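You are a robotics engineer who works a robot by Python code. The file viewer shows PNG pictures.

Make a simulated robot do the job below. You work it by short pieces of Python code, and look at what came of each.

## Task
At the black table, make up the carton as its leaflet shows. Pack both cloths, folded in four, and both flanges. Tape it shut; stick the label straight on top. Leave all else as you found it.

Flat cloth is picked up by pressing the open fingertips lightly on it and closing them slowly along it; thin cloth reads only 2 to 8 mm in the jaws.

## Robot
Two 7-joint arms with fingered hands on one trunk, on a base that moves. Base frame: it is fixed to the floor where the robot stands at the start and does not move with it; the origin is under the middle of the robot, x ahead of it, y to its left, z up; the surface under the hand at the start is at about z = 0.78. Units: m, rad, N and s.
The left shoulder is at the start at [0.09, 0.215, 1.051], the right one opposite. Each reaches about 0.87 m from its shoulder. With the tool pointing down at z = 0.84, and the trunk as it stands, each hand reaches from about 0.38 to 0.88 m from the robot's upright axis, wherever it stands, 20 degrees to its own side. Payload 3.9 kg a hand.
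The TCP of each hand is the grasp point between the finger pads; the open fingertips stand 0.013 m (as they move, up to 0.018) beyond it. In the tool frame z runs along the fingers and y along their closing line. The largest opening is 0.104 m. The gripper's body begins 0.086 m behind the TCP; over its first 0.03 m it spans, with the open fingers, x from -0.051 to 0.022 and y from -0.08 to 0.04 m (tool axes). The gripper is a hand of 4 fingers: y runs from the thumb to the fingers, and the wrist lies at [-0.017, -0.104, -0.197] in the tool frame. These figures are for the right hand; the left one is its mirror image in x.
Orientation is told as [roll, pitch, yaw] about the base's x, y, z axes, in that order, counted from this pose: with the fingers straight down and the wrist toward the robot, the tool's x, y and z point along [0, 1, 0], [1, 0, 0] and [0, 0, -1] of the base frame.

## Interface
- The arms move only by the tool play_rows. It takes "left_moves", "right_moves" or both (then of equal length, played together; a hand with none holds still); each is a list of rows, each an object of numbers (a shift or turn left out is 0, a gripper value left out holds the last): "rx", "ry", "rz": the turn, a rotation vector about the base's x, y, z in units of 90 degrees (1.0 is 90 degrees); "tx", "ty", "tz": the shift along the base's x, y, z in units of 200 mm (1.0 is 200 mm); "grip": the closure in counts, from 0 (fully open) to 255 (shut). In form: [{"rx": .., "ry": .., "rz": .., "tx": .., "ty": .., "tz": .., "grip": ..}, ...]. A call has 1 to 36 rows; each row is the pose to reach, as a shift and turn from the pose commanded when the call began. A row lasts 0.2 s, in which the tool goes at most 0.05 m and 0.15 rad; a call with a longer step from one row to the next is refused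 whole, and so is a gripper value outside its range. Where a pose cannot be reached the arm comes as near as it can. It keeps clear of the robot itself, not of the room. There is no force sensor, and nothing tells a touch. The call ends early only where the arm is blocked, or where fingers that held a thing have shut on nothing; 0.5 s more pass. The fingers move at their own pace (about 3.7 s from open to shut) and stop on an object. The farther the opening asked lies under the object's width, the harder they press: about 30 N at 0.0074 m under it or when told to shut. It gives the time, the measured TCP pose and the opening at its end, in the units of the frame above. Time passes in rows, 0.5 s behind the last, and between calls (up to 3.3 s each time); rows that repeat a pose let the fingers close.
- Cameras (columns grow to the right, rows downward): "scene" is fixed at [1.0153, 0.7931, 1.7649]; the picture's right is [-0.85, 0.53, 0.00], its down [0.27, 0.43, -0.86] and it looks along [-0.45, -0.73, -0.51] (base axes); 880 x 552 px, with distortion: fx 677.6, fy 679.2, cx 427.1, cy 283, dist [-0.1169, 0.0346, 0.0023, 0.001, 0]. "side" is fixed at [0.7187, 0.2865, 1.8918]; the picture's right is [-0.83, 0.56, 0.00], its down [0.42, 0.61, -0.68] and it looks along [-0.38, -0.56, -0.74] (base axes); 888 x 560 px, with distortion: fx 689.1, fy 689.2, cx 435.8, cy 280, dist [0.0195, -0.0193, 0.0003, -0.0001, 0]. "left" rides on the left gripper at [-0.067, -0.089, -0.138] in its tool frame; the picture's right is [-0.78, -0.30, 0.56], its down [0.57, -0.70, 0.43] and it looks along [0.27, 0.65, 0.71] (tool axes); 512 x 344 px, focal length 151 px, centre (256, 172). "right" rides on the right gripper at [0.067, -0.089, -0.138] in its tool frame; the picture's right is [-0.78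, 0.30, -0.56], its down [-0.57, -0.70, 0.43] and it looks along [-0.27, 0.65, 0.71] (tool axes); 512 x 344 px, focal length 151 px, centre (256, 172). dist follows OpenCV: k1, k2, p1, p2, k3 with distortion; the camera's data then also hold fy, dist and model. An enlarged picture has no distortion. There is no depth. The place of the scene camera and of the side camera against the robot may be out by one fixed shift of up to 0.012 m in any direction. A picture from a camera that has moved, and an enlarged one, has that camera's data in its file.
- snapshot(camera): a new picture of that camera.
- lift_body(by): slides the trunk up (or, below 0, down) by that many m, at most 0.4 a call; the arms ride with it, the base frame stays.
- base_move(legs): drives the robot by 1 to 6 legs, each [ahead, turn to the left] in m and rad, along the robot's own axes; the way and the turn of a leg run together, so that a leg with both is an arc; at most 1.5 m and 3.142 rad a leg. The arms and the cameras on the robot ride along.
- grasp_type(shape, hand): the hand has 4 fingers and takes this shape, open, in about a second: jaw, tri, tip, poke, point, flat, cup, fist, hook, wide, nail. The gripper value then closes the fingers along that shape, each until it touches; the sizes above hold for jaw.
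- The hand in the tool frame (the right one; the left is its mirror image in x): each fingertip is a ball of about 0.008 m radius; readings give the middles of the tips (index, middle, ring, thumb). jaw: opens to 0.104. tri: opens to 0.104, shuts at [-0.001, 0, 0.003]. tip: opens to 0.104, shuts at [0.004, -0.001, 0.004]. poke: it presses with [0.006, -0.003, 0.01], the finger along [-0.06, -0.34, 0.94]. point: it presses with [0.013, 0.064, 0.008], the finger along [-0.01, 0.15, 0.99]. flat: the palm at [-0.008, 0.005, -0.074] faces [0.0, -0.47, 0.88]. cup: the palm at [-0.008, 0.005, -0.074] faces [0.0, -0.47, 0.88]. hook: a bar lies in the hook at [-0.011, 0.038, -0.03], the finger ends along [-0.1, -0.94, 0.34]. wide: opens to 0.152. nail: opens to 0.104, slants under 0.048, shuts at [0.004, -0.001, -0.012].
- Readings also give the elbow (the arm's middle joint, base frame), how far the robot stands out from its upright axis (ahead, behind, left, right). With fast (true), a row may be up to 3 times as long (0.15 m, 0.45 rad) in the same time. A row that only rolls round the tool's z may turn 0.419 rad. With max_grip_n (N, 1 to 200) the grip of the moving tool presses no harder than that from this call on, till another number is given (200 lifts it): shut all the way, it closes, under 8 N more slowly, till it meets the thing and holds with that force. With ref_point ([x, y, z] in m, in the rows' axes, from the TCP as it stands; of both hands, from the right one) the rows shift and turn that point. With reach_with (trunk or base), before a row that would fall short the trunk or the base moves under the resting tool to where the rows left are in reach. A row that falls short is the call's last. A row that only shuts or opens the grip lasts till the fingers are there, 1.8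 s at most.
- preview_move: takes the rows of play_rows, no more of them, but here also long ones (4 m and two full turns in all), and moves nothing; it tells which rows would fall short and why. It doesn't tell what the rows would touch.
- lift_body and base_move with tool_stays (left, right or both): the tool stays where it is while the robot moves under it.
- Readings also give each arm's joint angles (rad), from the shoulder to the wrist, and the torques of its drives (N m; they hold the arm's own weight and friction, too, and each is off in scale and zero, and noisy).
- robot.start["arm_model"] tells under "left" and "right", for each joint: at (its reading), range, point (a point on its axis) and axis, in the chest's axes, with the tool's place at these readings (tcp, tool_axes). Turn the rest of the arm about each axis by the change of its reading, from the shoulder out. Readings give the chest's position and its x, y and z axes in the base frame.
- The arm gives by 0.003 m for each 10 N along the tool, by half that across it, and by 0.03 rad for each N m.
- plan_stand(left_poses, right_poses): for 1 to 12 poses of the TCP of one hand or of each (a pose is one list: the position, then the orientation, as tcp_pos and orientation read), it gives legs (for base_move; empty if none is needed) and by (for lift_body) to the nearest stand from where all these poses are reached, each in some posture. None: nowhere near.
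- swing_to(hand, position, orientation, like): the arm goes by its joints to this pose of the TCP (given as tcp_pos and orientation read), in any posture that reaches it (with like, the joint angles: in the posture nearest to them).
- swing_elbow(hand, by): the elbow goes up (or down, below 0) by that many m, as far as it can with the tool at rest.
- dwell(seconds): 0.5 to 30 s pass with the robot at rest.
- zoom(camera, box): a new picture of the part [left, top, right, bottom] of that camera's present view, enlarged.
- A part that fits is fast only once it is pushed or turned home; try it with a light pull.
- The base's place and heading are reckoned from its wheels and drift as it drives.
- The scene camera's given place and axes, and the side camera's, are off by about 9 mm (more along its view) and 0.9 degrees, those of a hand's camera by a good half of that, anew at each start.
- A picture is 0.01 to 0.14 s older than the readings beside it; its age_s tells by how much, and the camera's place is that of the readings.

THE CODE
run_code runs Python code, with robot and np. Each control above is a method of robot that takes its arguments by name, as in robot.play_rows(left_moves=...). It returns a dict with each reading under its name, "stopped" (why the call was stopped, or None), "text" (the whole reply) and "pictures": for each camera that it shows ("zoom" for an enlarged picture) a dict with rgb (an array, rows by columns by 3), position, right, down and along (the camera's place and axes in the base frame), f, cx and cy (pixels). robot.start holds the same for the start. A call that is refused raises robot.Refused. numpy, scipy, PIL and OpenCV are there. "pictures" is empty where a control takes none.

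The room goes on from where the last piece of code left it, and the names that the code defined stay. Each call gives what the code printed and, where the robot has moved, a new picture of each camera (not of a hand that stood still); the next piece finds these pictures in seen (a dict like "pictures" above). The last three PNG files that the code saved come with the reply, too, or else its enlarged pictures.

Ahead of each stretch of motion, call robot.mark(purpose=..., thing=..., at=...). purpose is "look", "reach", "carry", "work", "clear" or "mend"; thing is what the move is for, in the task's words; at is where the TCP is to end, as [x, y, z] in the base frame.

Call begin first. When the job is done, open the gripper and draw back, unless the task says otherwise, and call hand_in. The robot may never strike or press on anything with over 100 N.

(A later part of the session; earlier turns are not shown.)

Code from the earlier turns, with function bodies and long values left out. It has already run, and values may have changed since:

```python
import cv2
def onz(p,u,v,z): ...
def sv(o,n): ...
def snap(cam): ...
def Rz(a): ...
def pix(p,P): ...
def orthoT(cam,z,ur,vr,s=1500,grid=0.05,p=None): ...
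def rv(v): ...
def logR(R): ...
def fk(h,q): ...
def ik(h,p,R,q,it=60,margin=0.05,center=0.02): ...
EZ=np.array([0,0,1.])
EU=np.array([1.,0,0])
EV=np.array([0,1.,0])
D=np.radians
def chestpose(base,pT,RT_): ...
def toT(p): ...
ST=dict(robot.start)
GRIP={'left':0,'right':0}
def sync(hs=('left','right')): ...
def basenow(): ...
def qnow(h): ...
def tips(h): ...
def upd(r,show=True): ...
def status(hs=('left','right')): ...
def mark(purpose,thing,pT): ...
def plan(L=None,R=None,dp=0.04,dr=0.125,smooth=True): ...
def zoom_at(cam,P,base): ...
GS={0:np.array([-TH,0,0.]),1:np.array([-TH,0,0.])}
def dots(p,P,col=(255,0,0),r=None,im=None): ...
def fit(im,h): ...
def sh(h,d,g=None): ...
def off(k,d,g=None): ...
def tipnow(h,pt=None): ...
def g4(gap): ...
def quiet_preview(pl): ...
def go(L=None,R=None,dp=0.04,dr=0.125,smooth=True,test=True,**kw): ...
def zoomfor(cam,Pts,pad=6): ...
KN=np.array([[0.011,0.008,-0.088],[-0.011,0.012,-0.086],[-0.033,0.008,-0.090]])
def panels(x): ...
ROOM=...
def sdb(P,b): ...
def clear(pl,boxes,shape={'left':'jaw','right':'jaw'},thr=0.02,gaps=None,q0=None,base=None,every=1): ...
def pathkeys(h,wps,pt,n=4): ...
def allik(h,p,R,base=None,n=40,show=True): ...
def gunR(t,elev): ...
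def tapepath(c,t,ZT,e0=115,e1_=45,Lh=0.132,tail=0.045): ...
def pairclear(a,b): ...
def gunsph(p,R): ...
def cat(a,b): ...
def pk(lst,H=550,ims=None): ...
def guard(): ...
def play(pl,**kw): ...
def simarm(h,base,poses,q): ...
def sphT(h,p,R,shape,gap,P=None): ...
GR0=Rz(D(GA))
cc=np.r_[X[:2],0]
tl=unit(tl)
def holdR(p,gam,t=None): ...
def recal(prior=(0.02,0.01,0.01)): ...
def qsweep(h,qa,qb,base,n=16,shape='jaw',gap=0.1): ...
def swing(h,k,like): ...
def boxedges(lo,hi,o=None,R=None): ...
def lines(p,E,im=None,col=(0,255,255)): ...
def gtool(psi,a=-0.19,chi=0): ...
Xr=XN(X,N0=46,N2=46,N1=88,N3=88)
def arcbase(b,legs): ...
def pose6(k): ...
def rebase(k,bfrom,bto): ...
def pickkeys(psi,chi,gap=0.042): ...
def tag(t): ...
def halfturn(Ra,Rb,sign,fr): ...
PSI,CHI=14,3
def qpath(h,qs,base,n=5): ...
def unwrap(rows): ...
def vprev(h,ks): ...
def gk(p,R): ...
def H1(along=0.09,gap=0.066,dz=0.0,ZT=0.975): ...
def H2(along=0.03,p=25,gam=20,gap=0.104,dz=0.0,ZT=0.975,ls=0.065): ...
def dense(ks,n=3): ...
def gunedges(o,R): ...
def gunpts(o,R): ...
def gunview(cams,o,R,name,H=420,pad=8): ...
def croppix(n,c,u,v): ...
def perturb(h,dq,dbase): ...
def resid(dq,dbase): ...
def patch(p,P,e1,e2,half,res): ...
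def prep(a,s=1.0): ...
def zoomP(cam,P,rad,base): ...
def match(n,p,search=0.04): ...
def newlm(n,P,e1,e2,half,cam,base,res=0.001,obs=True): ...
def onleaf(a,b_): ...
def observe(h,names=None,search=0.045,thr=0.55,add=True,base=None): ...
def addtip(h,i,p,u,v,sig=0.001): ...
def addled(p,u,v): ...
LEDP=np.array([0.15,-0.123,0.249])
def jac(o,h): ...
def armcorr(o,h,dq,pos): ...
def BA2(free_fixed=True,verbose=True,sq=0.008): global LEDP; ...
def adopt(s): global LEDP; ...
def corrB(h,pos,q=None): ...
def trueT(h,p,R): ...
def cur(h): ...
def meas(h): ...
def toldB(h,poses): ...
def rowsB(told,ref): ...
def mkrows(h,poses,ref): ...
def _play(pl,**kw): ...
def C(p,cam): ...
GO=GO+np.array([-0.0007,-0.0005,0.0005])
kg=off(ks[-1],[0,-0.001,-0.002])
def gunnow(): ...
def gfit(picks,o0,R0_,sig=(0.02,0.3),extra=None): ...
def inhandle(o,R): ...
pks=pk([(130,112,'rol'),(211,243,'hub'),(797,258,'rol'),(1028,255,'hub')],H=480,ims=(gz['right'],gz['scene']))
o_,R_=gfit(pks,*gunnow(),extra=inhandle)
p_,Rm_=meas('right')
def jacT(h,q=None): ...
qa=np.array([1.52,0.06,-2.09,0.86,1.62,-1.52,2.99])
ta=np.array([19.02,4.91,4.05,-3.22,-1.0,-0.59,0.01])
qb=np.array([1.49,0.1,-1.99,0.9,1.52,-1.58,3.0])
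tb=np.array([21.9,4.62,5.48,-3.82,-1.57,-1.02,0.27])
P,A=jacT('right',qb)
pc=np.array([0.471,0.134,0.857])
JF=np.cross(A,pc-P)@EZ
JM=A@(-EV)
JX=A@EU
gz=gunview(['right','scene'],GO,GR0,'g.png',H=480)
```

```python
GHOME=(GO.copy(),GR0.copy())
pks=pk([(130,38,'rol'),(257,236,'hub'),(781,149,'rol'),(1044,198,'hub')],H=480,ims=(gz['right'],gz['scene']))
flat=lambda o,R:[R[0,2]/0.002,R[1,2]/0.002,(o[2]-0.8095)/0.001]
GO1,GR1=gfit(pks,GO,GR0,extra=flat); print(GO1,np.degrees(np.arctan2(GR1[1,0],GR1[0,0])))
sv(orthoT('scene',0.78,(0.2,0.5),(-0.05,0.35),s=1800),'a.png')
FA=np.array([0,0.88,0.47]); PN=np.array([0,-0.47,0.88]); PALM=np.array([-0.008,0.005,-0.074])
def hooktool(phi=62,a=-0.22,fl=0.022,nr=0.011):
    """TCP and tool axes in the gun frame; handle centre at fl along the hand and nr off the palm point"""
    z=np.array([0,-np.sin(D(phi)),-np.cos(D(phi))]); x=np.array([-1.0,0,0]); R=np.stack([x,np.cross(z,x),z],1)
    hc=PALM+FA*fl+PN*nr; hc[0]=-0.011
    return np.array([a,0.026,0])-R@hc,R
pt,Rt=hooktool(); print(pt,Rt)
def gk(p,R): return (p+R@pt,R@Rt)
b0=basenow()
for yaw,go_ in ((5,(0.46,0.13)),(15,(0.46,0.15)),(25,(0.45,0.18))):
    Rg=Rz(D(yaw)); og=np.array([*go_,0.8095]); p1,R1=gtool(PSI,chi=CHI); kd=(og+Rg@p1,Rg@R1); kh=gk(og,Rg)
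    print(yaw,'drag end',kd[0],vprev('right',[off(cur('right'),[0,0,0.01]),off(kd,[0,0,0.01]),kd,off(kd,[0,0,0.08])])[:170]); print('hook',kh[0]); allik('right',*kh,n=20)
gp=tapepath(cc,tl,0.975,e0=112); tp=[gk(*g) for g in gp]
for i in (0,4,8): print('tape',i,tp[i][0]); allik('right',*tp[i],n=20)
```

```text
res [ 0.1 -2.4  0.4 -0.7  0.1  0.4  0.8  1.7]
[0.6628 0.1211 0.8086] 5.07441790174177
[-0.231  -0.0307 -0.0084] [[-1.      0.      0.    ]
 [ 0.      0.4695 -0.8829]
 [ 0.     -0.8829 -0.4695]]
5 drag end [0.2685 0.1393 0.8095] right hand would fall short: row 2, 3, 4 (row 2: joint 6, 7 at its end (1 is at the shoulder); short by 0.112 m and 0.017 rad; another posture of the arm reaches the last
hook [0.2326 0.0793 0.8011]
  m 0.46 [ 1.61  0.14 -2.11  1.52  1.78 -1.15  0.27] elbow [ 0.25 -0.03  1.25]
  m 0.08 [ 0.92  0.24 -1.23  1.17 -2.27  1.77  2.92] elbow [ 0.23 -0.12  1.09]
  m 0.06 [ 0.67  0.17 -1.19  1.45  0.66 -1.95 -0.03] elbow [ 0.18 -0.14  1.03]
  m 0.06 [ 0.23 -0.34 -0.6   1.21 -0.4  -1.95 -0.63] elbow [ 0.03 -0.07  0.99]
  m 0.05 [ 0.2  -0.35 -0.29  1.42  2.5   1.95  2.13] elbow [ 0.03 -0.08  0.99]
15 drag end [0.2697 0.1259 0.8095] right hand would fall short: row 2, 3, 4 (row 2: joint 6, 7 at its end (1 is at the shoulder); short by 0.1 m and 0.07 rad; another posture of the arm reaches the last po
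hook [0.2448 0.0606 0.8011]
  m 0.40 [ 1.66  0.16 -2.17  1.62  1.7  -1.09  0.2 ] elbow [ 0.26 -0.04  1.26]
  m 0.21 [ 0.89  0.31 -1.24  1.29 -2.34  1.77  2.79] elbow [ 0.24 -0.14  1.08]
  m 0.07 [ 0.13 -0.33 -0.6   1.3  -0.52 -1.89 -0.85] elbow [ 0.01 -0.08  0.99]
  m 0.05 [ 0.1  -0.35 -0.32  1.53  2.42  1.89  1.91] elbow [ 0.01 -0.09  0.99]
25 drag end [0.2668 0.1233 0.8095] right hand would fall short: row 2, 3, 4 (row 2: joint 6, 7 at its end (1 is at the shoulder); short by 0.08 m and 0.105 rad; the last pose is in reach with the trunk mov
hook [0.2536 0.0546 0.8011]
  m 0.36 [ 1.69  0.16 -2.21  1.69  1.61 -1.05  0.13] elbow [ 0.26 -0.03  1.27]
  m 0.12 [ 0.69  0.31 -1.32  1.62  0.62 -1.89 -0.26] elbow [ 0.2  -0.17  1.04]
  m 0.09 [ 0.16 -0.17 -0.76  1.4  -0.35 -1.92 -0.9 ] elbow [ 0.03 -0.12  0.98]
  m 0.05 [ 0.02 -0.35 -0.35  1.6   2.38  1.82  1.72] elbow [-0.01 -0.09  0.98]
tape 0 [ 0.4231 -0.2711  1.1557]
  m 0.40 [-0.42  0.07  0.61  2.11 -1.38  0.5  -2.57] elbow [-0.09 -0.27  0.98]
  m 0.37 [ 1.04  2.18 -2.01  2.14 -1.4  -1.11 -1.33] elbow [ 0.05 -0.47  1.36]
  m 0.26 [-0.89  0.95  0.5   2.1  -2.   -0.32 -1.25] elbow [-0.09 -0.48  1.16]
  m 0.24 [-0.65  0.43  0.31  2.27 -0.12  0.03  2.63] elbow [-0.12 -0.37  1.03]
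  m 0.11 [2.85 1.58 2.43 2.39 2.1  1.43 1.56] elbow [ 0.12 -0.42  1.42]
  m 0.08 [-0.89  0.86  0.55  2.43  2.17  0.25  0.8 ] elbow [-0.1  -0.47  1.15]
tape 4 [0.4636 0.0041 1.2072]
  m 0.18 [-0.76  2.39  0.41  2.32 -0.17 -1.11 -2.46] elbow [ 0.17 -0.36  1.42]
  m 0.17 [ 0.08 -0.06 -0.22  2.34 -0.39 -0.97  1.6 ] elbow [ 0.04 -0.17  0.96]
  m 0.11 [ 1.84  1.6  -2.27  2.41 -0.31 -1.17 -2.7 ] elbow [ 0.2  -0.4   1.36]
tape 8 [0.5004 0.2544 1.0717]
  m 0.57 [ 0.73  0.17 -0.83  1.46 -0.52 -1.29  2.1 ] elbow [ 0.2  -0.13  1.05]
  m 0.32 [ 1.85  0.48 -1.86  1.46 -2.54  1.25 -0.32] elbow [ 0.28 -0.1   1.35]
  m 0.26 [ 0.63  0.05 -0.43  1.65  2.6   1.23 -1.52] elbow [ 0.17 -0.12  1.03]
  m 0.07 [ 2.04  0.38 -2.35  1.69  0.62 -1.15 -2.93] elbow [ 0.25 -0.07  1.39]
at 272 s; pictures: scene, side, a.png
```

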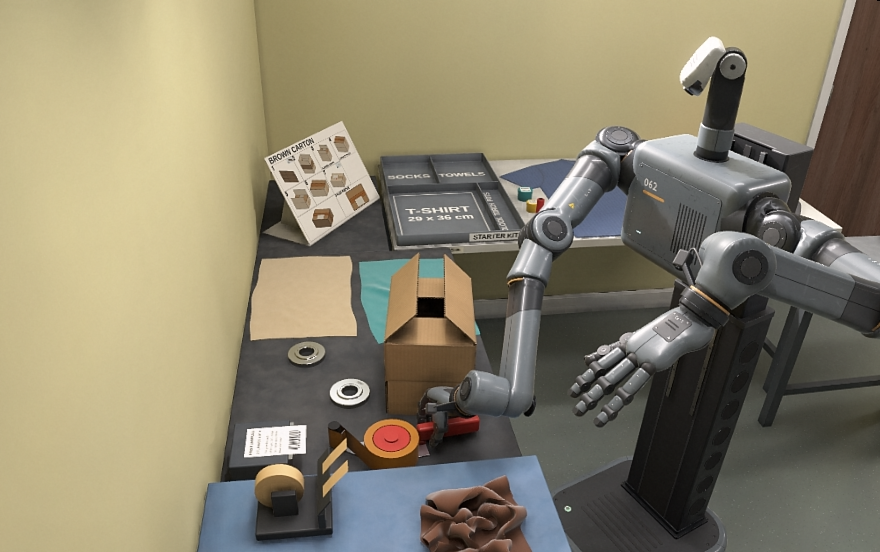

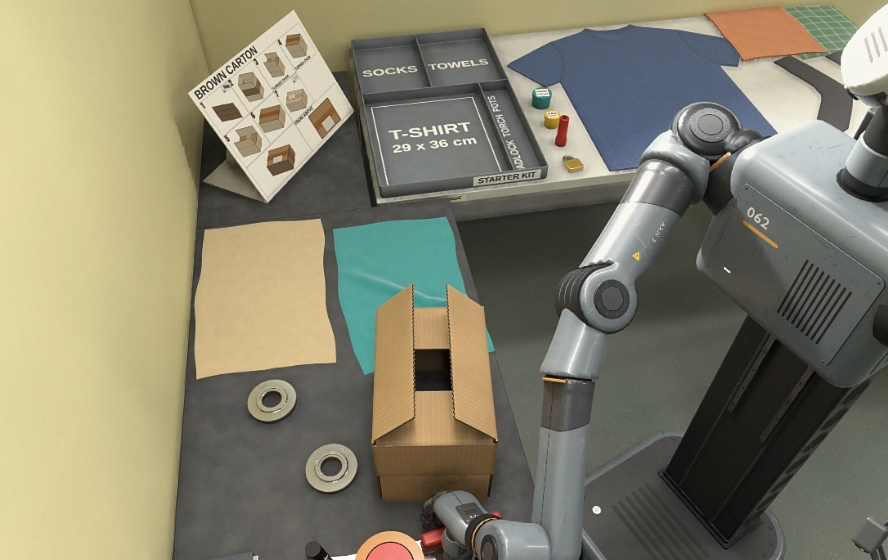

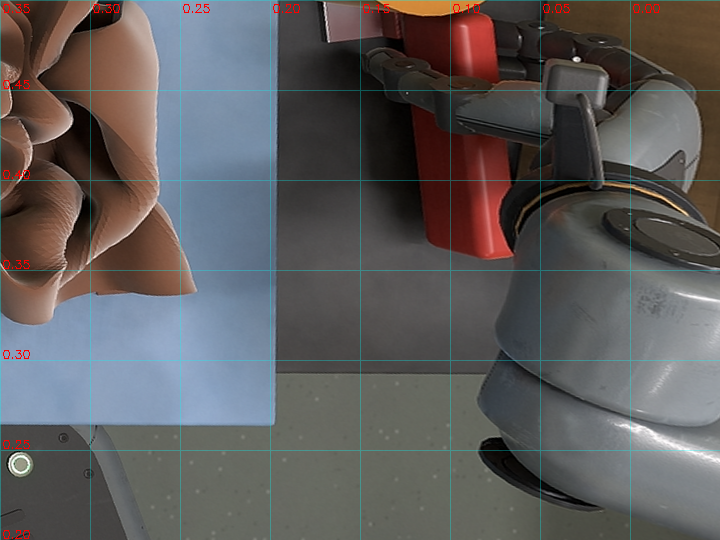

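```python
p1,R1=gtool(PSI,chi=CHI); b0=basenow()
def chainfor(leg,yaw,go_,psi2=20,legT=None,sgn=1,show=False):
    b1=arcbase(b0,[leg]); Rg=Rz(D(yaw)); og=np.array([*go_,0.8095]); p2,R2=gtool(psi2,chi=CHI); kd=(og+Rg@p2,Rg@R2); kh=gk(og,Rg)
    c1=[kd,off(kd,[-0.01,0,0.07])]
    up=off(kh,[-0.02,0.0,0.11]); fr=[0.25,0.5,0.75,1]; w=logR(up[1]@kd[1].T); a=np.linalg.norm(w); w=w/a
    if w[2]<0: w=-w; a=2*np.pi-a
    c2=[(c1[-1][0]+(up[0]-c1[-1][0])*f,rv(w*a*f)@kd[1]) for f in fr]+[off(kh,[0,0.04,0]),kh]
    lf=off(kh,[0.0,0,0.12]); lf2=off(kh,[0.05,-0.03,0.32])
    bT=b1 if legT is None else arcbase(b1,[legT]); lT=rebase(lf2,b1,bT); app=[off(tp[0],-tl*0.02+EZ*0.15),off(tp[0],-tl*0.02)]
    fr=np.linspace(1/6,1,6); Rs_,ang=halfturn(lT[1],app[0][1],sgn,fr); turn=[(lT[0]+(app[0][0]-lT[0])*f,R) for f,R in zip(fr,Rs_)]
    cut=[gk(gp[-1][0],gunR(tl,e)) for e in (55,65)]
    ch=[rebase(k,b1,b0) for k in c1+c2+[lf,lf2]]+[rebase(k,bT,b0) for k in turn+app[1:]+tp+cut]
    t=vprev('right',ch); tL=vprev('left',[rebase(k,bT,b0) for k in [off(H1(),[0,0,0.1]),H1(),off(H1(),[0,0,0.05]),off(H2(),[-0.02,0.02,0.05]),H2()]])
    print(np.round(leg,2),yaw,sgn,np.round(bT,2),'|',t[27:190] if t[0]!='e' else 'OK','| L',tL[26:120] if tL[0]!='e' else 'OK')
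    if show:
        for x in simarm('right',b0,[k[:2] for k in ch],qnow('right')): print('   ',np.round(x[0],2),'%.4f'%x[1])
for leg in [(-0.11,D(3.5)),(-0.15,D(5))]:
    for sgn in (1,-1): chainfor(leg,15,(0.455,0.15),sgn=sgn,show=(leg[0]==-0.11))
```

```text
[-0.11  0.06] 15 1 [-0.25 -0.06  0.42  1.25] | : row 2, 3, 5, 6, 7, 21, 22, 23, 24, 25, 26, 27, 28 (row 2: the arm would meet the robot's body; short by 0.035 m and 0.0 rad; another posture of the arm reaches t | L : row 4, 5 (row 4: the arm would meet the other arm; short by 0.097 m and 0.855 rad; another p
    [ 0.77  0.06 -1.21  1.12  0.28 -1.96  2.95] 0.0055
    [ 0.93  0.18 -1.28  1.26  0.51 -1.96  2.95] 0.0472
    [ 1.14  0.47 -1.48  1.69  0.84 -1.92  2.44] 0.0000
    [ 1.26  0.58 -1.54  1.74  1.02 -1.7   1.63] 0.0000
    [ 1.35  0.55 -1.58  1.66  1.25 -1.59  0.79] 0.0000
    [ 1.39  0.48 -1.62  1.59  1.44 -1.64 -0.  ] 0.0000
    [ 1.25  0.12 -1.72  1.    1.37 -1.48 -0.2 ] 0.0000
    [ 1.24  0.29 -1.73  1.24  1.33 -1.47 -0.12] 0.0000
    [ 1.42  0.48 -1.62  1.55  1.46 -1.63 -0.06] 0.0000
    [ 1.7   0.74 -1.46  1.63  1.71 -1.87 -0.22] 0.0000
    [ 1.61  1.15 -1.29  1.73  1.92 -1.64 -0.07] 0.0000
    [ 1.45  1.53 -1.15  1.79  2.19 -1.34 -0.01] 0.0000
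    [ 1.27  1.87 -1.11  1.81  2.62 -0.99 -0.06] 0.0000
    [ 2.2   2.2  -2.12  1.9   2.78 -0.71  0.01] 0.0001
    [ 2.23  2.5  -2.16  2.09  2.76 -0.31  0.29] 0.0001
    [ 1.85  2.45 -1.92  2.32  2.71  0.39  0.87] 0.0001
    [ 1.8   2.13 -2.46  2.23  2.08  0.92  1.36] 0.0001
    [ 1.7   2.05 -2.35  2.25  2.16  0.98  1.33] 0.0000
    [ 1.67  2.19 -2.17  2.31  2.26  0.82  1.24] 0.0000
    [ 1.64  2.17 -2.02  2.34  2.46  0.76  1.03] 0.0001
    [ 2.26  1.78 -2.52  2.26  2.81  0.91  0.66] 0.0060
    [ 1.76  1.54 -1.96  2.11  2.81  0.98  0.41] 0.0444
    [ 0.55 -0.2   0.22  1.83  2.81  0.9  -1.97] 0.0001
    [ 0.8  -0.22  0.13  1.43  2.49  0.94 -1.84] 0.0000
    [ 0.87 -0.2   0.1   1.27  2.43  0.94 -1.77] 0.0000
    [ 0.82 -0.19  0.06  1.22  2.39  0.88 -1.69] 0.0000
    [ 0.71 -0.16  0.05  1.41  2.51  0.84 -1.66] 0.0000
    [ 0.61 -0.13  0.05  1.57  2.62  0.8  -1.61] 0.0000
[-0.11  0.06] 15 -1 [-0.25 -0.06  0.42  1.25] | : row 2, 3, 5, 6, 7 (row 2: the arm would meet the robot's body; short by 0.035 m and 0.0 rad; another posture of the arm reaches the last pose; with reach_with th | L : row 4, 5 (row 4: the arm would meet the other arm; short by 0.097 m and 0.855 rad; another p
    [ 0.77  0.06 -1.21  1.12  0.28 -1.96  2.95] 0.0055
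    [ 0.93  0.18 -1.28  1.26  0.51 -1.96  2.95] 0.0472
    [ 1.14  0.47 -1.48  1.69  0.84 -1.92  2.44] 0.0000
    [ 1.26  0.58 -1.54  1.74  1.02 -1.7   1.63] 0.0000
    [ 1.35  0.55 -1.58  1.66  1.25 -1.59  0.79] 0.0000
    [ 1.39  0.48 -1.62  1.59  1.44 -1.64 -0.  ] 0.0000
    [ 1.25  0.12 -1.72  1.    1.37 -1.48 -0.2 ] 0.0000
    [ 1.24  0.29 -1.73  1.24  1.33 -1.47 -0.12] 0.0000
    [ 1.42  0.48 -1.62  1.55  1.46 -1.63 -0.06] 0.0000
    [ 1.7   0.74 -1.46  1.63  1.71 -1.87 -0.22] 0.0000
    [ 1.85  0.8  -1.7   1.81  1.63 -1.93 -0.46] 0.0000
    [ 2.    0.91 -1.96  2.08  1.41 -1.94 -0.68] 0.0000
    [ 2.12  1.1  -2.27  2.34  0.96 -1.93 -0.95] 0.0001
    [ 2.01  1.56 -2.45  2.46  0.11 -1.83 -1.49] 0.0002
    [ 1.87  2.14 -2.4   2.38 -0.56 -1.15 -1.9 ] 0.0001
    [ 1.88  2.43 -2.16  2.04 -1.34 -0.37 -1.44] 0.0001
    [ 1.61  2.04 -2.44  1.89 -1.32 -0.98 -1.33] 0.0001
    [ 1.5   1.98 -2.33  1.92 -1.24 -1.02 -1.39] 0.0000
    [ 1.47  2.11 -2.17  1.99 -1.25 -0.86 -1.41] 0.0000
    [ 1.44  2.11 -2.06  2.05 -1.14 -0.79 -1.6 ] 0.0000
    [ 1.47  1.85 -1.96  2.14 -0.64 -0.85 -2.27] 0.0000
    [ 1.57  1.48 -1.92  2.07 -0.22 -1.01 -2.74] 0.0000
    [ 1.81  1.04 -2.09  1.83  0.15 -1.08 -2.93] 0.0000
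    [ 2.08  0.45 -2.46  1.45  0.67 -0.88 -2.95] 0.0000
    [ 2.04  0.33 -2.52  1.35  0.72 -0.85 -2.95] 0.0075
    [ 1.94  0.28 -2.52  1.27  0.7  -0.86 -2.95] 0.0043
    [ 1.97  0.43 -2.47  1.41  0.53 -0.92 -2.78] 0.0000
    [ 1.96  0.6  -2.42  1.55  0.32 -1.01 -2.59] 0.0000
[-0.15  0.09] 15 1 [-0.29 -0.08  0.44  1.25] | : row 21, 22, 23, 24, 25, 26, 27, 28 (row 21: joint 3, 5 at its end (1 is at the shoulder); short by 0.018 m and 0.035 rad; another posture of the arm reaches the  | L : row 1, 2, 3, 4, 5 (row 1: the arm is stretched; short by 0.023 m and 0.017 rad; another post
[-0.15  0.09] 15 -1 [-0.29 -0.08  0.44  1.25] | : row 25, 26 (row 25: joint 3, 7 at its end (1 is at the shoulder); short by 0.025 m and 0.175 rad; another posture of the arm reaches the last pose; with reach_wi | L : row 1, 2, 3, 4, 5 (row 1: the arm is stretched; short by 0.023 m and 0.017 rad; another post
at 272 s; pictures: scene, side
```

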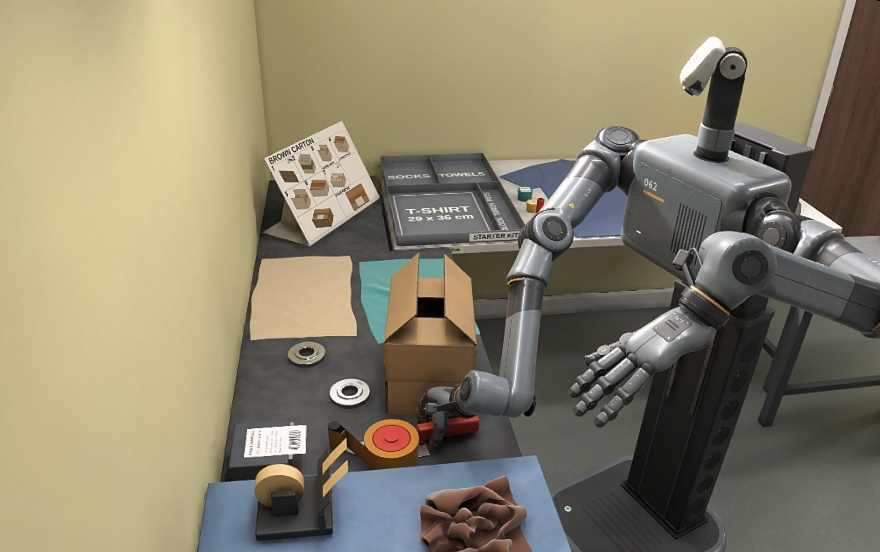

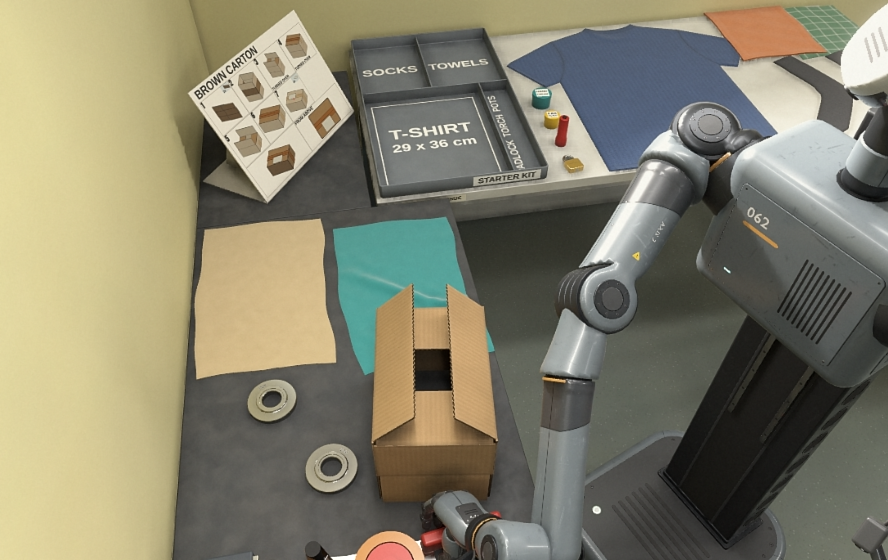

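```python
def evalS(base,phi,seed,e0=112,ZT=0.975,c=None,t=None):
    c=cc if c is None else c; t=tl if t is None else t
    pt_,Rt_=hooktool(phi); g=tapepath(c,t,ZT,e0=e0); g.append((g[-1][0],gunR(t,62))); poses=[(p+R@pt_,R@Rt_) for p,R in g]; m_=4
    q=ik('right',*chestpose(base,*poses[m_]),np.array(seed,float),it=70,center=0.04)[0]
    res=simarm('right',base,poses[:m_][::-1],q)[::-1]+simarm('right',base,poses[m_:],q)
    return res,poses,g
for base in [(-0.29,-0.08,D(25),1.25),(-0.27,-0.07,D(25),1.25),(-0.27,-0.07,D(25),1.33),(-0.23,-0.06,D(8),1.25),(-0.23,-0.06,D(8),1.33)]:
    res,poses,g=evalS(base,62,[0.3,0.2,-0.4,2.0,-0.4,-0.9,1.8]); print(np.round(base,2),'err %.4f'%max(r[1] for r in res))
    for i in (0,3,4,6,8): print('    ',i,np.round(res[i][0],2),'elb',np.round(res[i][3][3],2))
    rl=simarm('left',base,[H1()[:2],H2()[:2]],np.array([0.9,0.87,-1.03,1.9,0.6,-1.3,1.16])); print('    L',np.round(rl[0][0],2),np.round(rl[1][0],2),'%.4f'%max(r[1] for r in rl))
    S1=sphT('left',*H1()[:2],'jaw',0.066,rl[0][3]); S2=sphT('left',*H2()[:2],'jaw',0.104,rl[1][3]); o1=[];o2=[]
    for (p,R),k,r in zip(g,poses,res):
        S=cat(gunsph(p,R),sphT('right',*k,'jaw',0.0,r[3])); a=pairclear(S,S1); b=pairclear(S,S2); o1.append('%.0f %s/%s'%(a[0]*1000,a[1],a[2])); o2.append('%.0f %s/%s'%(b[0]*1000,b[1],b[2]))
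    print('    H1',o1[1:5],'\n    H2',o2[3:])
```

```text
[-0.29 -0.08  0.44  1.25] err 0.0000
     0 [-0.16  0.34  0.36  2.06  0.48 -0.27  1.86] elb [-0.11 -0.36  0.98]
     3 [ 0.19  0.29  0.12  2.06 -0.04 -0.7   1.91] elb [-0.02 -0.29  0.98]
     4 [ 0.42  0.22 -0.08  1.85 -0.32 -0.85  1.89] elb [ 0.03 -0.23  1.  ]
     6 [ 0.98  0.04 -0.37  0.96 -0.58 -0.94  1.97] elb [ 0.09 -0.1   1.11]
     8 [ 1.05 -0.01 -0.47  0.65 -0.65 -0.84  2.15] elb [ 0.08 -0.08  1.12]
    L [ 1.6  -0.16 -1.62  0.44  1.55 -0.72  0.45] [ 0.38 -0.35 -0.3   0.83 -0.83  0.61  0.62] 0.0303
    H1 ['202 gun/cam', '183 gun/cam', '94 th/cam', '-4 arm/arm'] 
    H2 ['72 gun/f0', '35 gun/f1', '24 gun/f2', '67 gun/f2', '78 gun/f2', '83 gun/f2', '63 gun/f2']
[-0.27 -0.07  0.44  1.25] err 0.0000
     0 [-0.23  0.34  0.37  2.12  0.51 -0.26  1.86] elb [-0.11 -0.36  0.98]
     3 [ 0.12  0.29  0.13  2.14 -0.03 -0.72  1.91] elb [-0.02 -0.29  0.98]
     4 [ 0.36  0.22 -0.09  1.94 -0.31 -0.88  1.88] elb [ 0.03 -0.23  1.  ]
     6 [ 0.91  0.05 -0.39  1.1  -0.58 -1.01  1.94] elb [ 0.1  -0.1   1.09]
     8 [ 0.95  0.02 -0.49  0.85 -0.64 -0.93  2.09] elb [ 0.1  -0.09  1.1 ]
    L [ 1.61 -0.17 -1.62  0.47  1.53 -0.74  0.49] [ 0.27 -0.35 -0.35  0.93 -0.89  0.59  0.66] 0.0101
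    H1 ['202 gun/cam', '183 gun/cam', '94 th/cam', '2 arm/arm'] 
    H2 ['72 gun/f0', '35 gun/f1', '24 gun/f2', '67 gun/f2', '78 gun/f2', '75 arm/base', '63 gun/f2']
[-0.27 -0.07  0.44  1.33] err 0.0000
     0 [-0.3   0.37  0.25  1.92  0.3   0.03  2.05] elb [-0.12 -0.37  1.07]
     3 [-0.01  0.27  0.07  2.03 -0.17 -0.47  2.03] elb [-0.06 -0.3   1.05]
     4 [ 0.22  0.16 -0.11  1.84 -0.45 -0.66  1.98] elb [-0.01 -0.24  1.06]
     6 [ 0.8  -0.03 -0.32  0.98 -0.79 -0.84  2.06] elb [ 0.07 -0.1   1.15]
     8 [ 0.92 -0.05 -0.43  0.61 -0.89 -0.77  2.32] elb [ 0.08 -0.08  1.17]
    L [ 1.49 -0.21 -1.79  0.45  1.55 -0.6   0.55] [ 0.47 -0.35 -0.35  0.5  -0.5   0.78  0.32] 0.0295
    H1 ['202 gun/cam', '183 gun/cam', '94 th/cam', '-3 arm/arm'] 
    H2 ['72 gun/f0', '35 gun/f1', '24 gun/f2', '67 gun/f2', '78 gun/f2', '83 gun/f2', '63 gun/f2']
[-0.23 -0.06  0.14  1.25] err 0.0001
     0 [-0.06  0.33  0.04  2.08  0.39 -0.28  1.91] elb [-0.1  -0.36  0.98]
     3 [ 0.27  0.19 -0.19  2.06 -0.11 -0.71  1.94] elb [-0.01 -0.3   0.98]
     4 [ 0.49  0.07 -0.38  1.82 -0.37 -0.86  1.94] elb [ 0.03 -0.24  1.01]
     6 [ 1.08 -0.2  -0.61  0.87 -0.54 -0.96  2.07] elb [ 0.1  -0.11  1.13]
     8 [ 1.19 -0.27 -0.77  0.51 -0.53 -0.84  2.27] elb [ 0.09 -0.09  1.15]
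    L [ 1.14  0.51 -1.12  1.4   0.75 -1.11  0.89] [-0.08 -0.26 -0.22  1.39 -1.05  0.56  0.78] 0.0000
    H1 ['202 gun/cam', '183 gun/cam', '94 th/cam', '14 arm/arm'] 
    H2 ['72 gun/f0', '35 gun/f1', '24 gun/f2', '67 gun/f2', '78 gun/f2', '83 gun/f2', '63 gun/f2']
[-0.23 -0.06  0.14  1.33] err 0.0008
     0 [-0.12  0.36 -0.05  1.88  0.22 -0.    2.06] elb [-0.12 -0.37  1.06]
     3 [ 0.13  0.19 -0.24  1.94 -0.25 -0.47  2.05] elb [-0.05 -0.31  1.05]
     4 [ 0.34  0.03 -0.39  1.72 -0.52 -0.64  2.02] elb [-0.01 -0.24  1.07]
     6 [ 0.98 -0.27 -0.56  0.72 -0.79 -0.8   2.22] elb [ 0.08 -0.11  1.18]
     8 [ 1.37 -0.3  -2.07  0.26  0.47 -0.71  2.79] elb [ 0.08 -0.08  1.24]
    L [ 1.06  0.44 -1.2   1.28  0.65 -0.97  0.91] [ 0.   -0.31 -0.08  1.08 -0.93  0.75  0.54] 0.0000
    H1 ['202 gun/cam', '183 gun/cam', '94 th/cam', '15 arm/arm'] 
    H2 ['72 gun/f0', '35 gun/f1', '24 gun/f2', '67 gun/f2', '78 gun/f2', '83 gun/f2', '63 gun/f2']
at 272 s; pictures: none, as the robot has not moved
```

```python
b0=basenow(); leg=(-0.16,D(5)); b1=arcbase(b0,[leg])
og=np.array([0.46,0.14,0.8095]); Rg=Rz(D(10))
k0=cur('right'); grel=(GR1.T@(k0[0]-GO1),GR1.T@k0[1]); print(grel[0])
kd=(og+Rg@grel[0]+[0,0,0.004],Rg@grel[1]); ka=rebase(kd,b1,b0); print(k0[0],ka[0],kd[0],np.degrees(logR(ka[1]@k0[1].T)))
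print(vprev('right',[ka]))
for f in np.linspace(0,1,7):
    bb=arcbase(b0,[(leg[0]*f,leg[1]*f)]); k=rebase(ka,b0,bb); S=sphT('right',k[0],k[1],'jaw',0.016); print('%.0f'%(1000*min((sdb(S[0],b)-S[1]).min() for b in panels(Xr))),end=' ')
S=sphT('right',k0[0],k0[1],'jaw',0.016); print('now %.0f'%(1000*min((sdb(S[0],b)-S[1]).min() for b in panels(Xr))))
```

```text
[-0.1904  0.0283 -0.0016]
[0.4706 0.1324 0.8071] [0.432  0.147  0.8119] [0.2676 0.1348 0.8119] [-0.0081 -0.0184 -0.0744]
every row is in reach
19 16 18 26 42 64 89 now 11
at 272 s; pictures: scene, side
```

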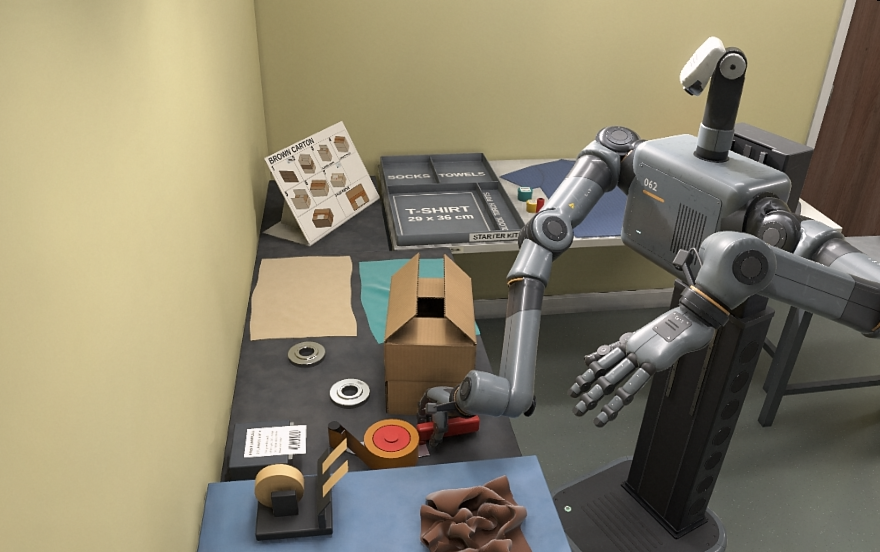

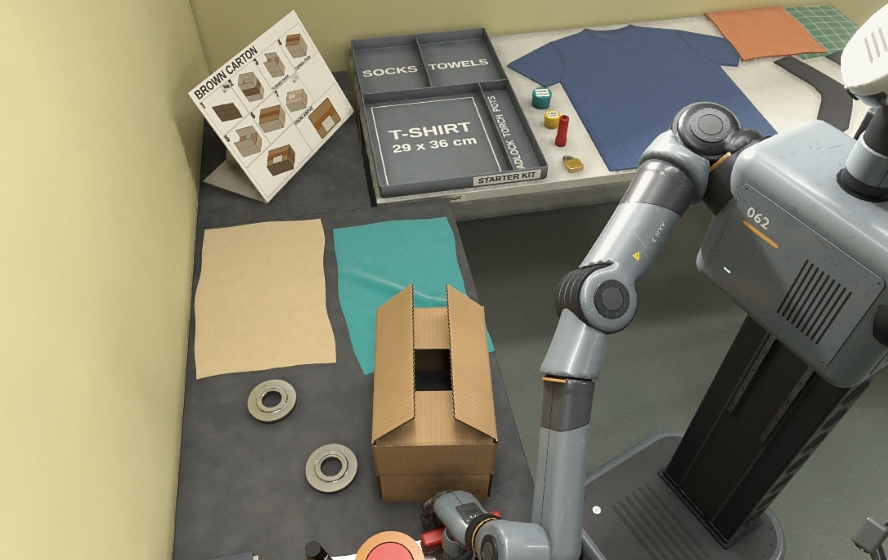

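```python
def grip(h,g,**kw):
    guard(); r=upd(robot.play_rows(**{h+'_moves':[{'grip':float(round(g))}]},**kw)); GRIP[h]=g; return r
def grip2(gl,gr,**kw):
    guard(); r=upd(robot.play_rows(left_moves=[{'grip':float(round(gl))}],right_moves=[{'grip':float(round(gr))}],**kw)); GRIP['left']=gl; GRIP['right']=gr; return r
pS=snap('scene'); corner=onz(pS,810,240,0.8); print('table behind',corner,onz(pS,879,310,0.8),{k:v for k,v in ST.items() if 'stands' in k or 'out' in k})
assert np.hypot(corner[0]+0.3,corner[1]+0.085)>0.5
mark('carry','tape gun',kd[0])
grip('right',255); print(ST['right_finger_gap'])
go(R=[ka+(255,)],dp=0.02)
upd(robot.base_move(legs=[[float(leg[0]),float(leg[1])]])); sync(); STAND=3; GS[3]=GS[2].copy(); status()
GINT=(grel[1].T@(-grel[0]),grel[1].T)
observe('right'); observe('left')
gz=gunview(['right','scene','left'],*gunnow(),'g.png',H=400)
```

```text
table behind [-0.8982 -0.5837  0.8   ] [-0.8343 -0.1697  0.8   ] {'stands out': [0.7, 0.24, 0.58, 0.3], "left joints allow a turn about the tool's z of": [1.92, -6.283], "right joints allow a turn about the tool's z of": [0.0, -4.014], 'left hand out of reach, approached as far as the arm can': "row 5 (row 5: the arm would meet the robot's body; short by 0.024 m and 0.0 rad)"}
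0.0143
t 276.7 base [-0.294 -0.084  0.442  1.251]
left tcp [0.0507 0.464  1.1811] err [0. 0. 0.] mm [0. 0. 0.] gap 0.0959 q [ 0.34  1.57 -0.02  2.12  1.39 -1.28  0.6 ] tau [10.81, 9.49, 8.66, 1.57, -1.37, 1.06, -0.18]
right tcp [0.2676 0.1351 0.8114] err [0. 0. 0.] mm [0. 0. 0.] gap 0.0136 q [ 1.21  0.04 -1.66  0.81  1.07 -1.72  3.01] tau [19.48, 2.25, 5.77, -0.08, -1.46, -0.86, 0.16]
right LB 0.11 (11,4) x | LC 0.12 (-42,-12) x | LD 0.09 (32,-19) x | b1 0.18 (-40,25) x | b2 0.17 (33,-33) x | f2 0.18 (-2,23) x
left lab 0.87 (-2,1)
at 277 s; pictures: scene, right, left, side, g.png
```

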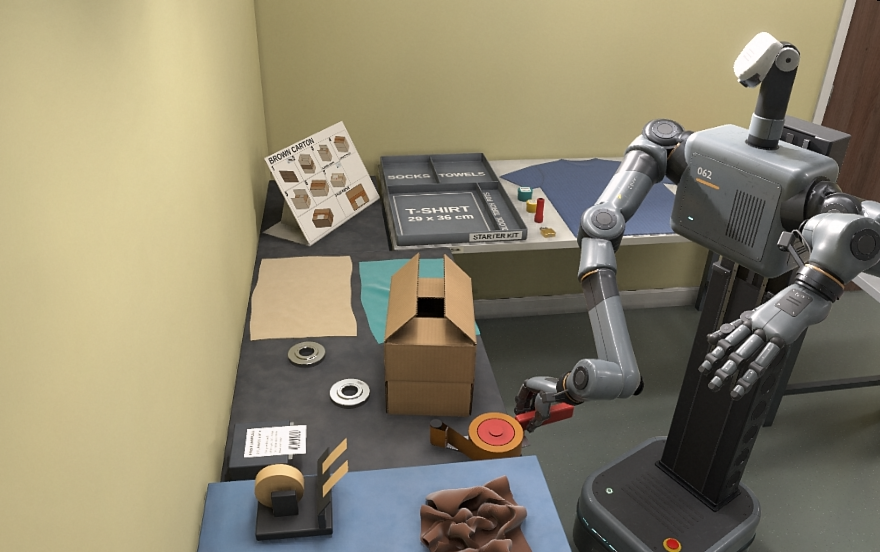

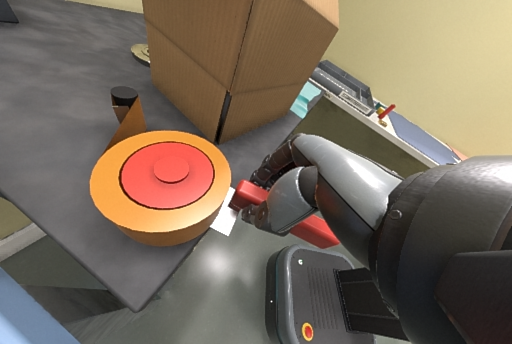

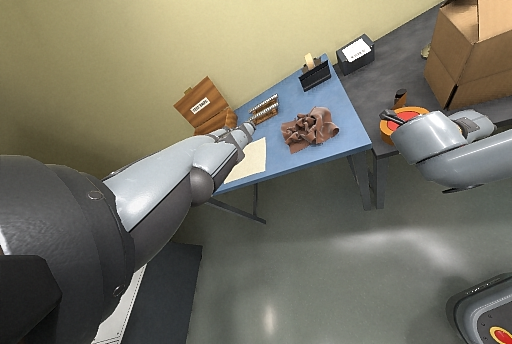

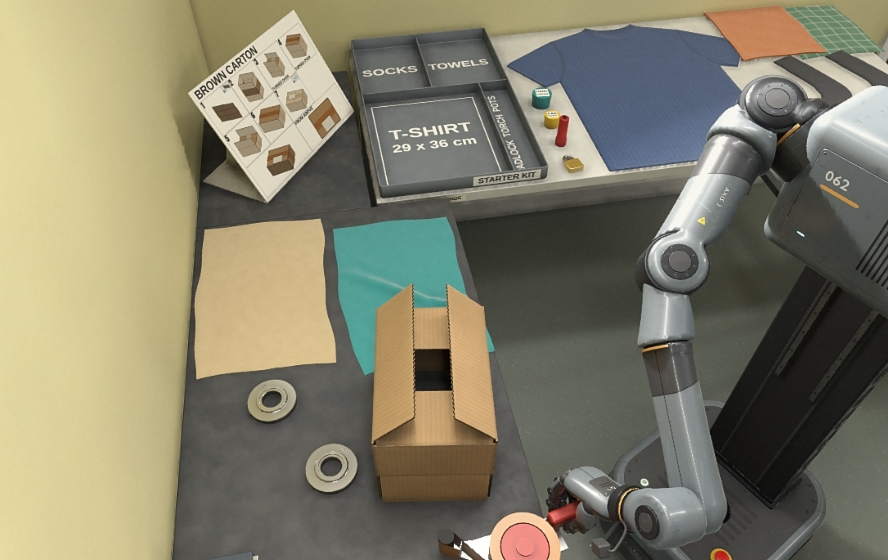

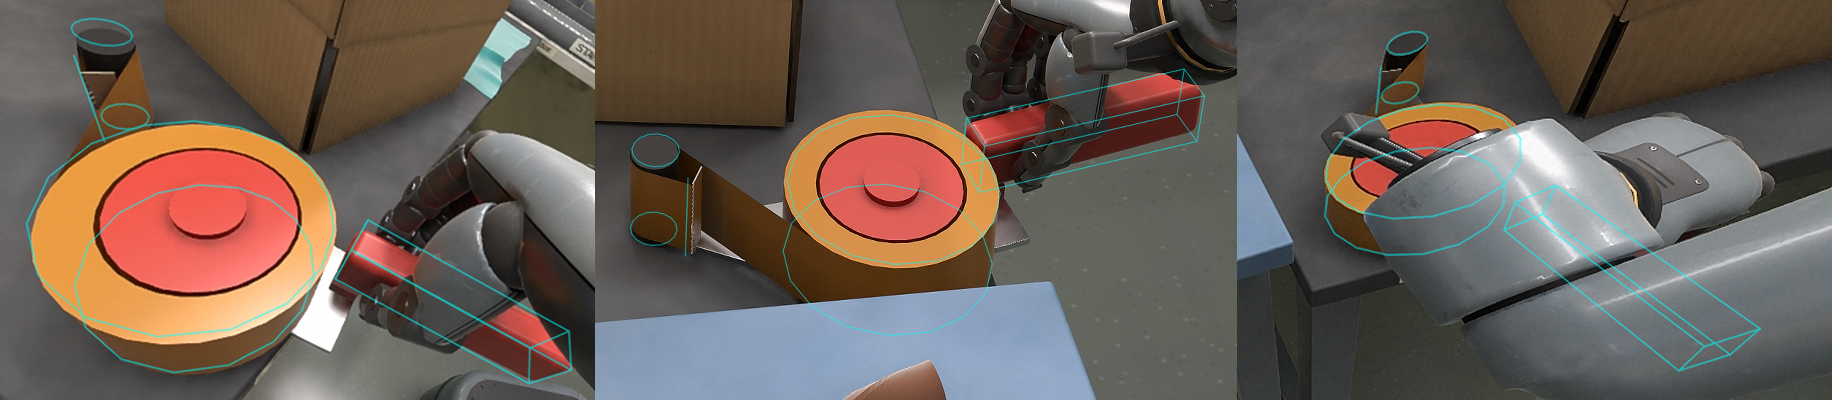

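```python
mark('clear','tape gun',cur('right')[0]+[0,0,0.1])
go(R=[sh('right',[0,0,-0.004])],test=False); grip('right',g4(0.042)); status(['right'])
gz=gunview(['right','scene','side'],og,Rg,'g.png',H=400)
def ledcheck(add=True):
    b=basenow(); x,y,th=ST['robot x, y, heading']; P=toT(np.array([x,y,0])+Rz(th)@LEDP); out=[]
    for c in ('scene','side'):
        p=zoom_at(c,P,snap(c))
        if p is None: continue
        u,v=pix(p,P[None]); im=np.asarray(p['rgb']).astype(float); g=im.min(2); Y,X_=np.mgrid[:g.shape[0],:g.shape[1]]; m=(g>150)&(np.hypot(X_-u[0],Y-v[0])<75)
        if m.sum()<150 or m.sum()>3500: out.append('%s none %d'%(c,m.sum())); continue
        (a,b_),ax,_=cv2.fitEllipse(cv2.convexHull(np.c_[X_[m],Y[m]].astype('int32'))); d=onz(p,a,b_,P[2])-P; out.append('%s %s size %.0fx%.0f'%(c,np.round(d[:2]*1000,1),*ax))
        if add and 25<max(ax)<70: addled(p,a,b_)
    print('led',out)
ledcheck()
```

```text
t 278.8 base [-0.295 -0.084  0.442  1.251]
right tcp [0.2672 0.1346 0.8068] err [-0.1 -0.1 -0. ] mm [ 0.3 -0.1 -0. ] gap 0.0409 q [ 1.2   0.03 -1.66  0.79  1.07 -1.71  3.01] tau [17.95, 1.24, 5.3, -0.02, -1.05, -0.69, 0.04]
led ['scene [0.8 2.3] size 26x41', 'side [ 4.9 13.6] size 86x108']
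at 279 s; pictures: scene, right, side, g.png
```

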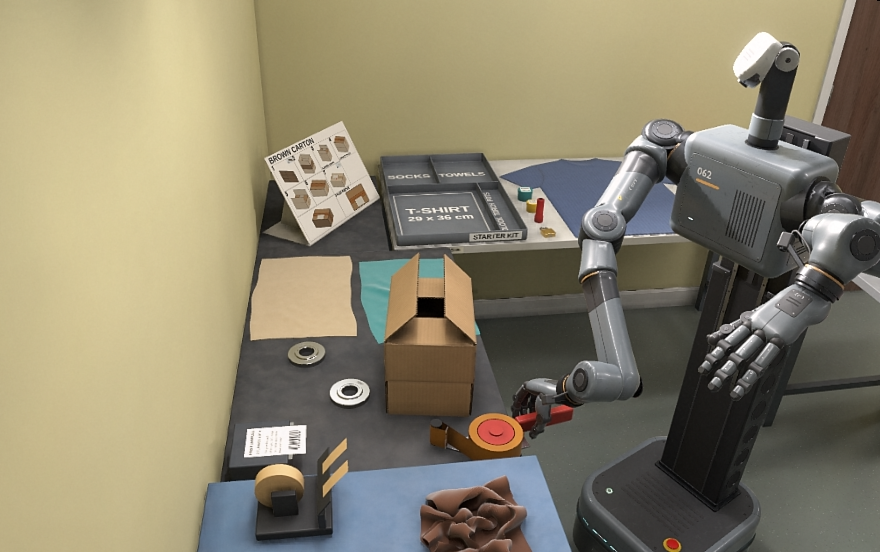

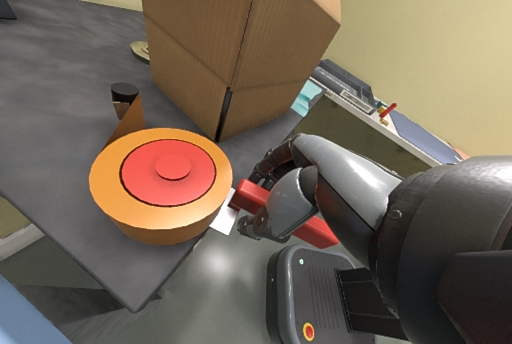

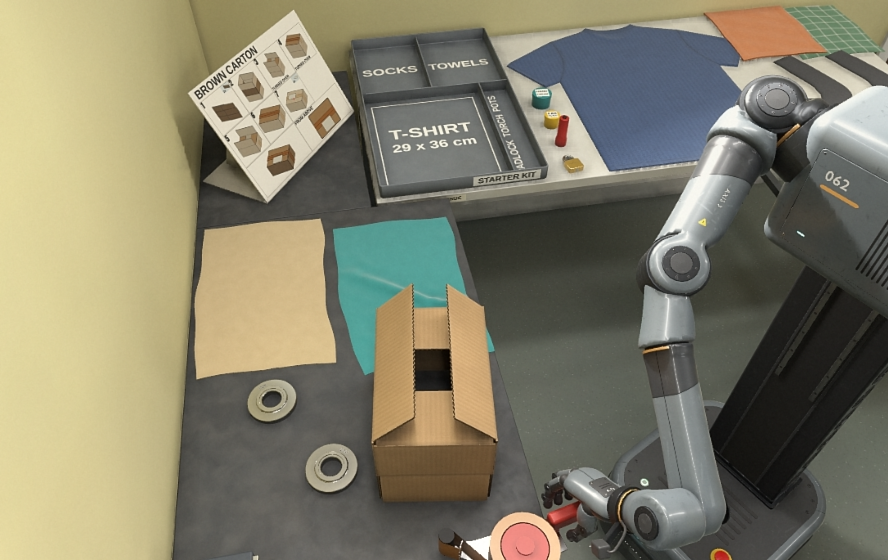

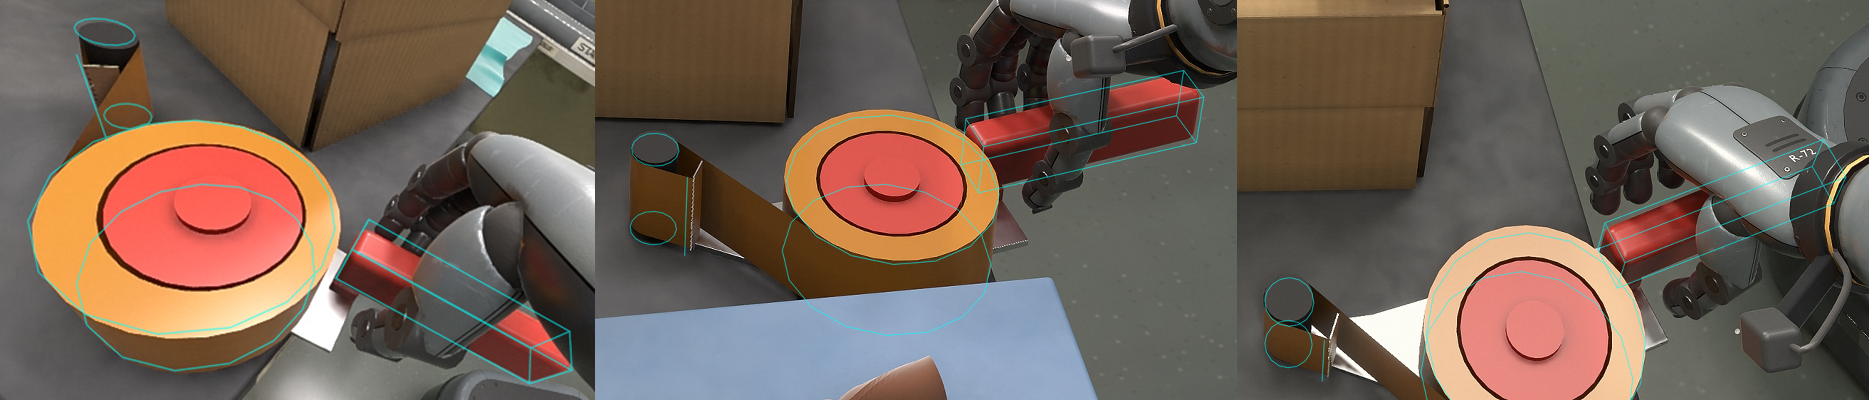

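```python
pks=pk([(107,36,'rol'),(212,207,'hub'),(656,149,'rol'),(891,177,'hub'),(1289,301,'rol'),(1535,330,'hub')],H=400,ims=(gz['right'],gz['scene'],gz['side']))
og,Rg=gfit(pks,og,Rg,extra=flat); print(og,np.degrees(np.arctan2(Rg[1,0],Rg[0,0])))
def gunboxes(o,R): return [('handle',o+R@[-0.23,0.026,0],R.T,np.array([0.0635,0.01,0.016])),('roll',o+R@[-0.1056,0.058,0],R.T,np.array([0.053,0.053,0.029])),('plate',o+R@[-0.09,0.04,-0.028],R.T,np.array([0.085,0.035,0.002]))]
kh=gk(og,Rg); k0=cur('right'); up=off(kh,Rg@[-0.005,0.035,0.075])
w=logR(up[1]@k0[1].T); a=np.linalg.norm(w); w=w/a
if w[2]<0: w=-w; a=2*np.pi-a
print(np.degrees(a),w)
m0=np.array([-0.011,0.02,-0.02]); s0=tipnow('right',m0); s1=up[0]+up[1]@m0
wps=[(s0+[0,0,0.05],rv(w*a*0.03)@k0[1])]+[(s0+(s1-s0)*f+EZ*z,rv(w*a*f)@k0[1]) for f,z in ((0.25,0.06),(0.5,0.05),(0.75,0.03),(1,0))]
pl=plan(R=pathkeys('right',wps,m0)); t=quiet_preview(pl); print(t[:250])
clear(pl,ROOM+gunboxes(og,Rg)+panels(Xr),shape={'left':'flat','right':'jaw'},thr=0.02)
assert t.startswith('every')
mark('reach','tape gun',kh[0]); play(pl)
upd(robot.grasp_type(shape='hook',hand='right')); GRIP['right']=0; status(['right']); print(ST['right_fingertips']); observe('right')
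fz=[zoomfor(c,np.vstack([tips('right'),meas('right')[0]+meas('right')[1]@PALM,gunpts(og,Rg)[:12]]),pad=14) for c in ('right','scene','side')]
sv(np.hstack([fit(dots(z,tips('right'),r=0.008),400) for z in fz]),'b.png')
```

```text
res [ 0.3 -1.7  0.7 -4.7 -0.4  0.5  1.2  1.1  0.2 -0.   0.6  0.8]
[0.4596 0.1391 0.8078] 10.273406486370202
184.50519879701744 [-0.2103  0.504   0.8377]
every row is in reach
right fingertips at the last pose, as now bent (base frame): [[0.245, 0.013, 0.85], [0.265, 0.008, 0.85], [0.286, 0.007, 0.852], [0.249, -0.015, 0.903]]
right rows 28 ikerr 0.0001 qend [ 1.39  0.16 -1.68  0.95  1.52 -1.56 -0.22] elbow [ 0.1091 -0.0787  1.1955] wrist [0.225  0.204  1.0091]
0 r.f0-handle 6 | r.f0-roll 13
25 r.f0-handle 19
26 r.f0-handle 17
27 r.f1-handle 15
t 286.3 base [-0.294 -0.084  0.442  1.249]
right tcp [0.2274 0.1006 0.8736] err [ 0.8 -0.7 -0.7] mm [ 0.2  0.1 -0.1] gap 0.0399 q [ 1.37  0.18 -1.63  0.96  1.47 -1.59 -0.22] tau [19.1, 2.74, 6.69, -0.59, -0.83, -0.45, 0.0]
[[0.0105, 0.0364, -0.0142], [-0.0116, 0.0413, -0.0074], [-0.0336, 0.034, -0.0147], [0.0482, 0.0488, -0.0417]]
right b1 0.20 (-40,37) x | f2 0.29 (17,-30) x
at 286 s; pictures: scene, right, side, b.png
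```

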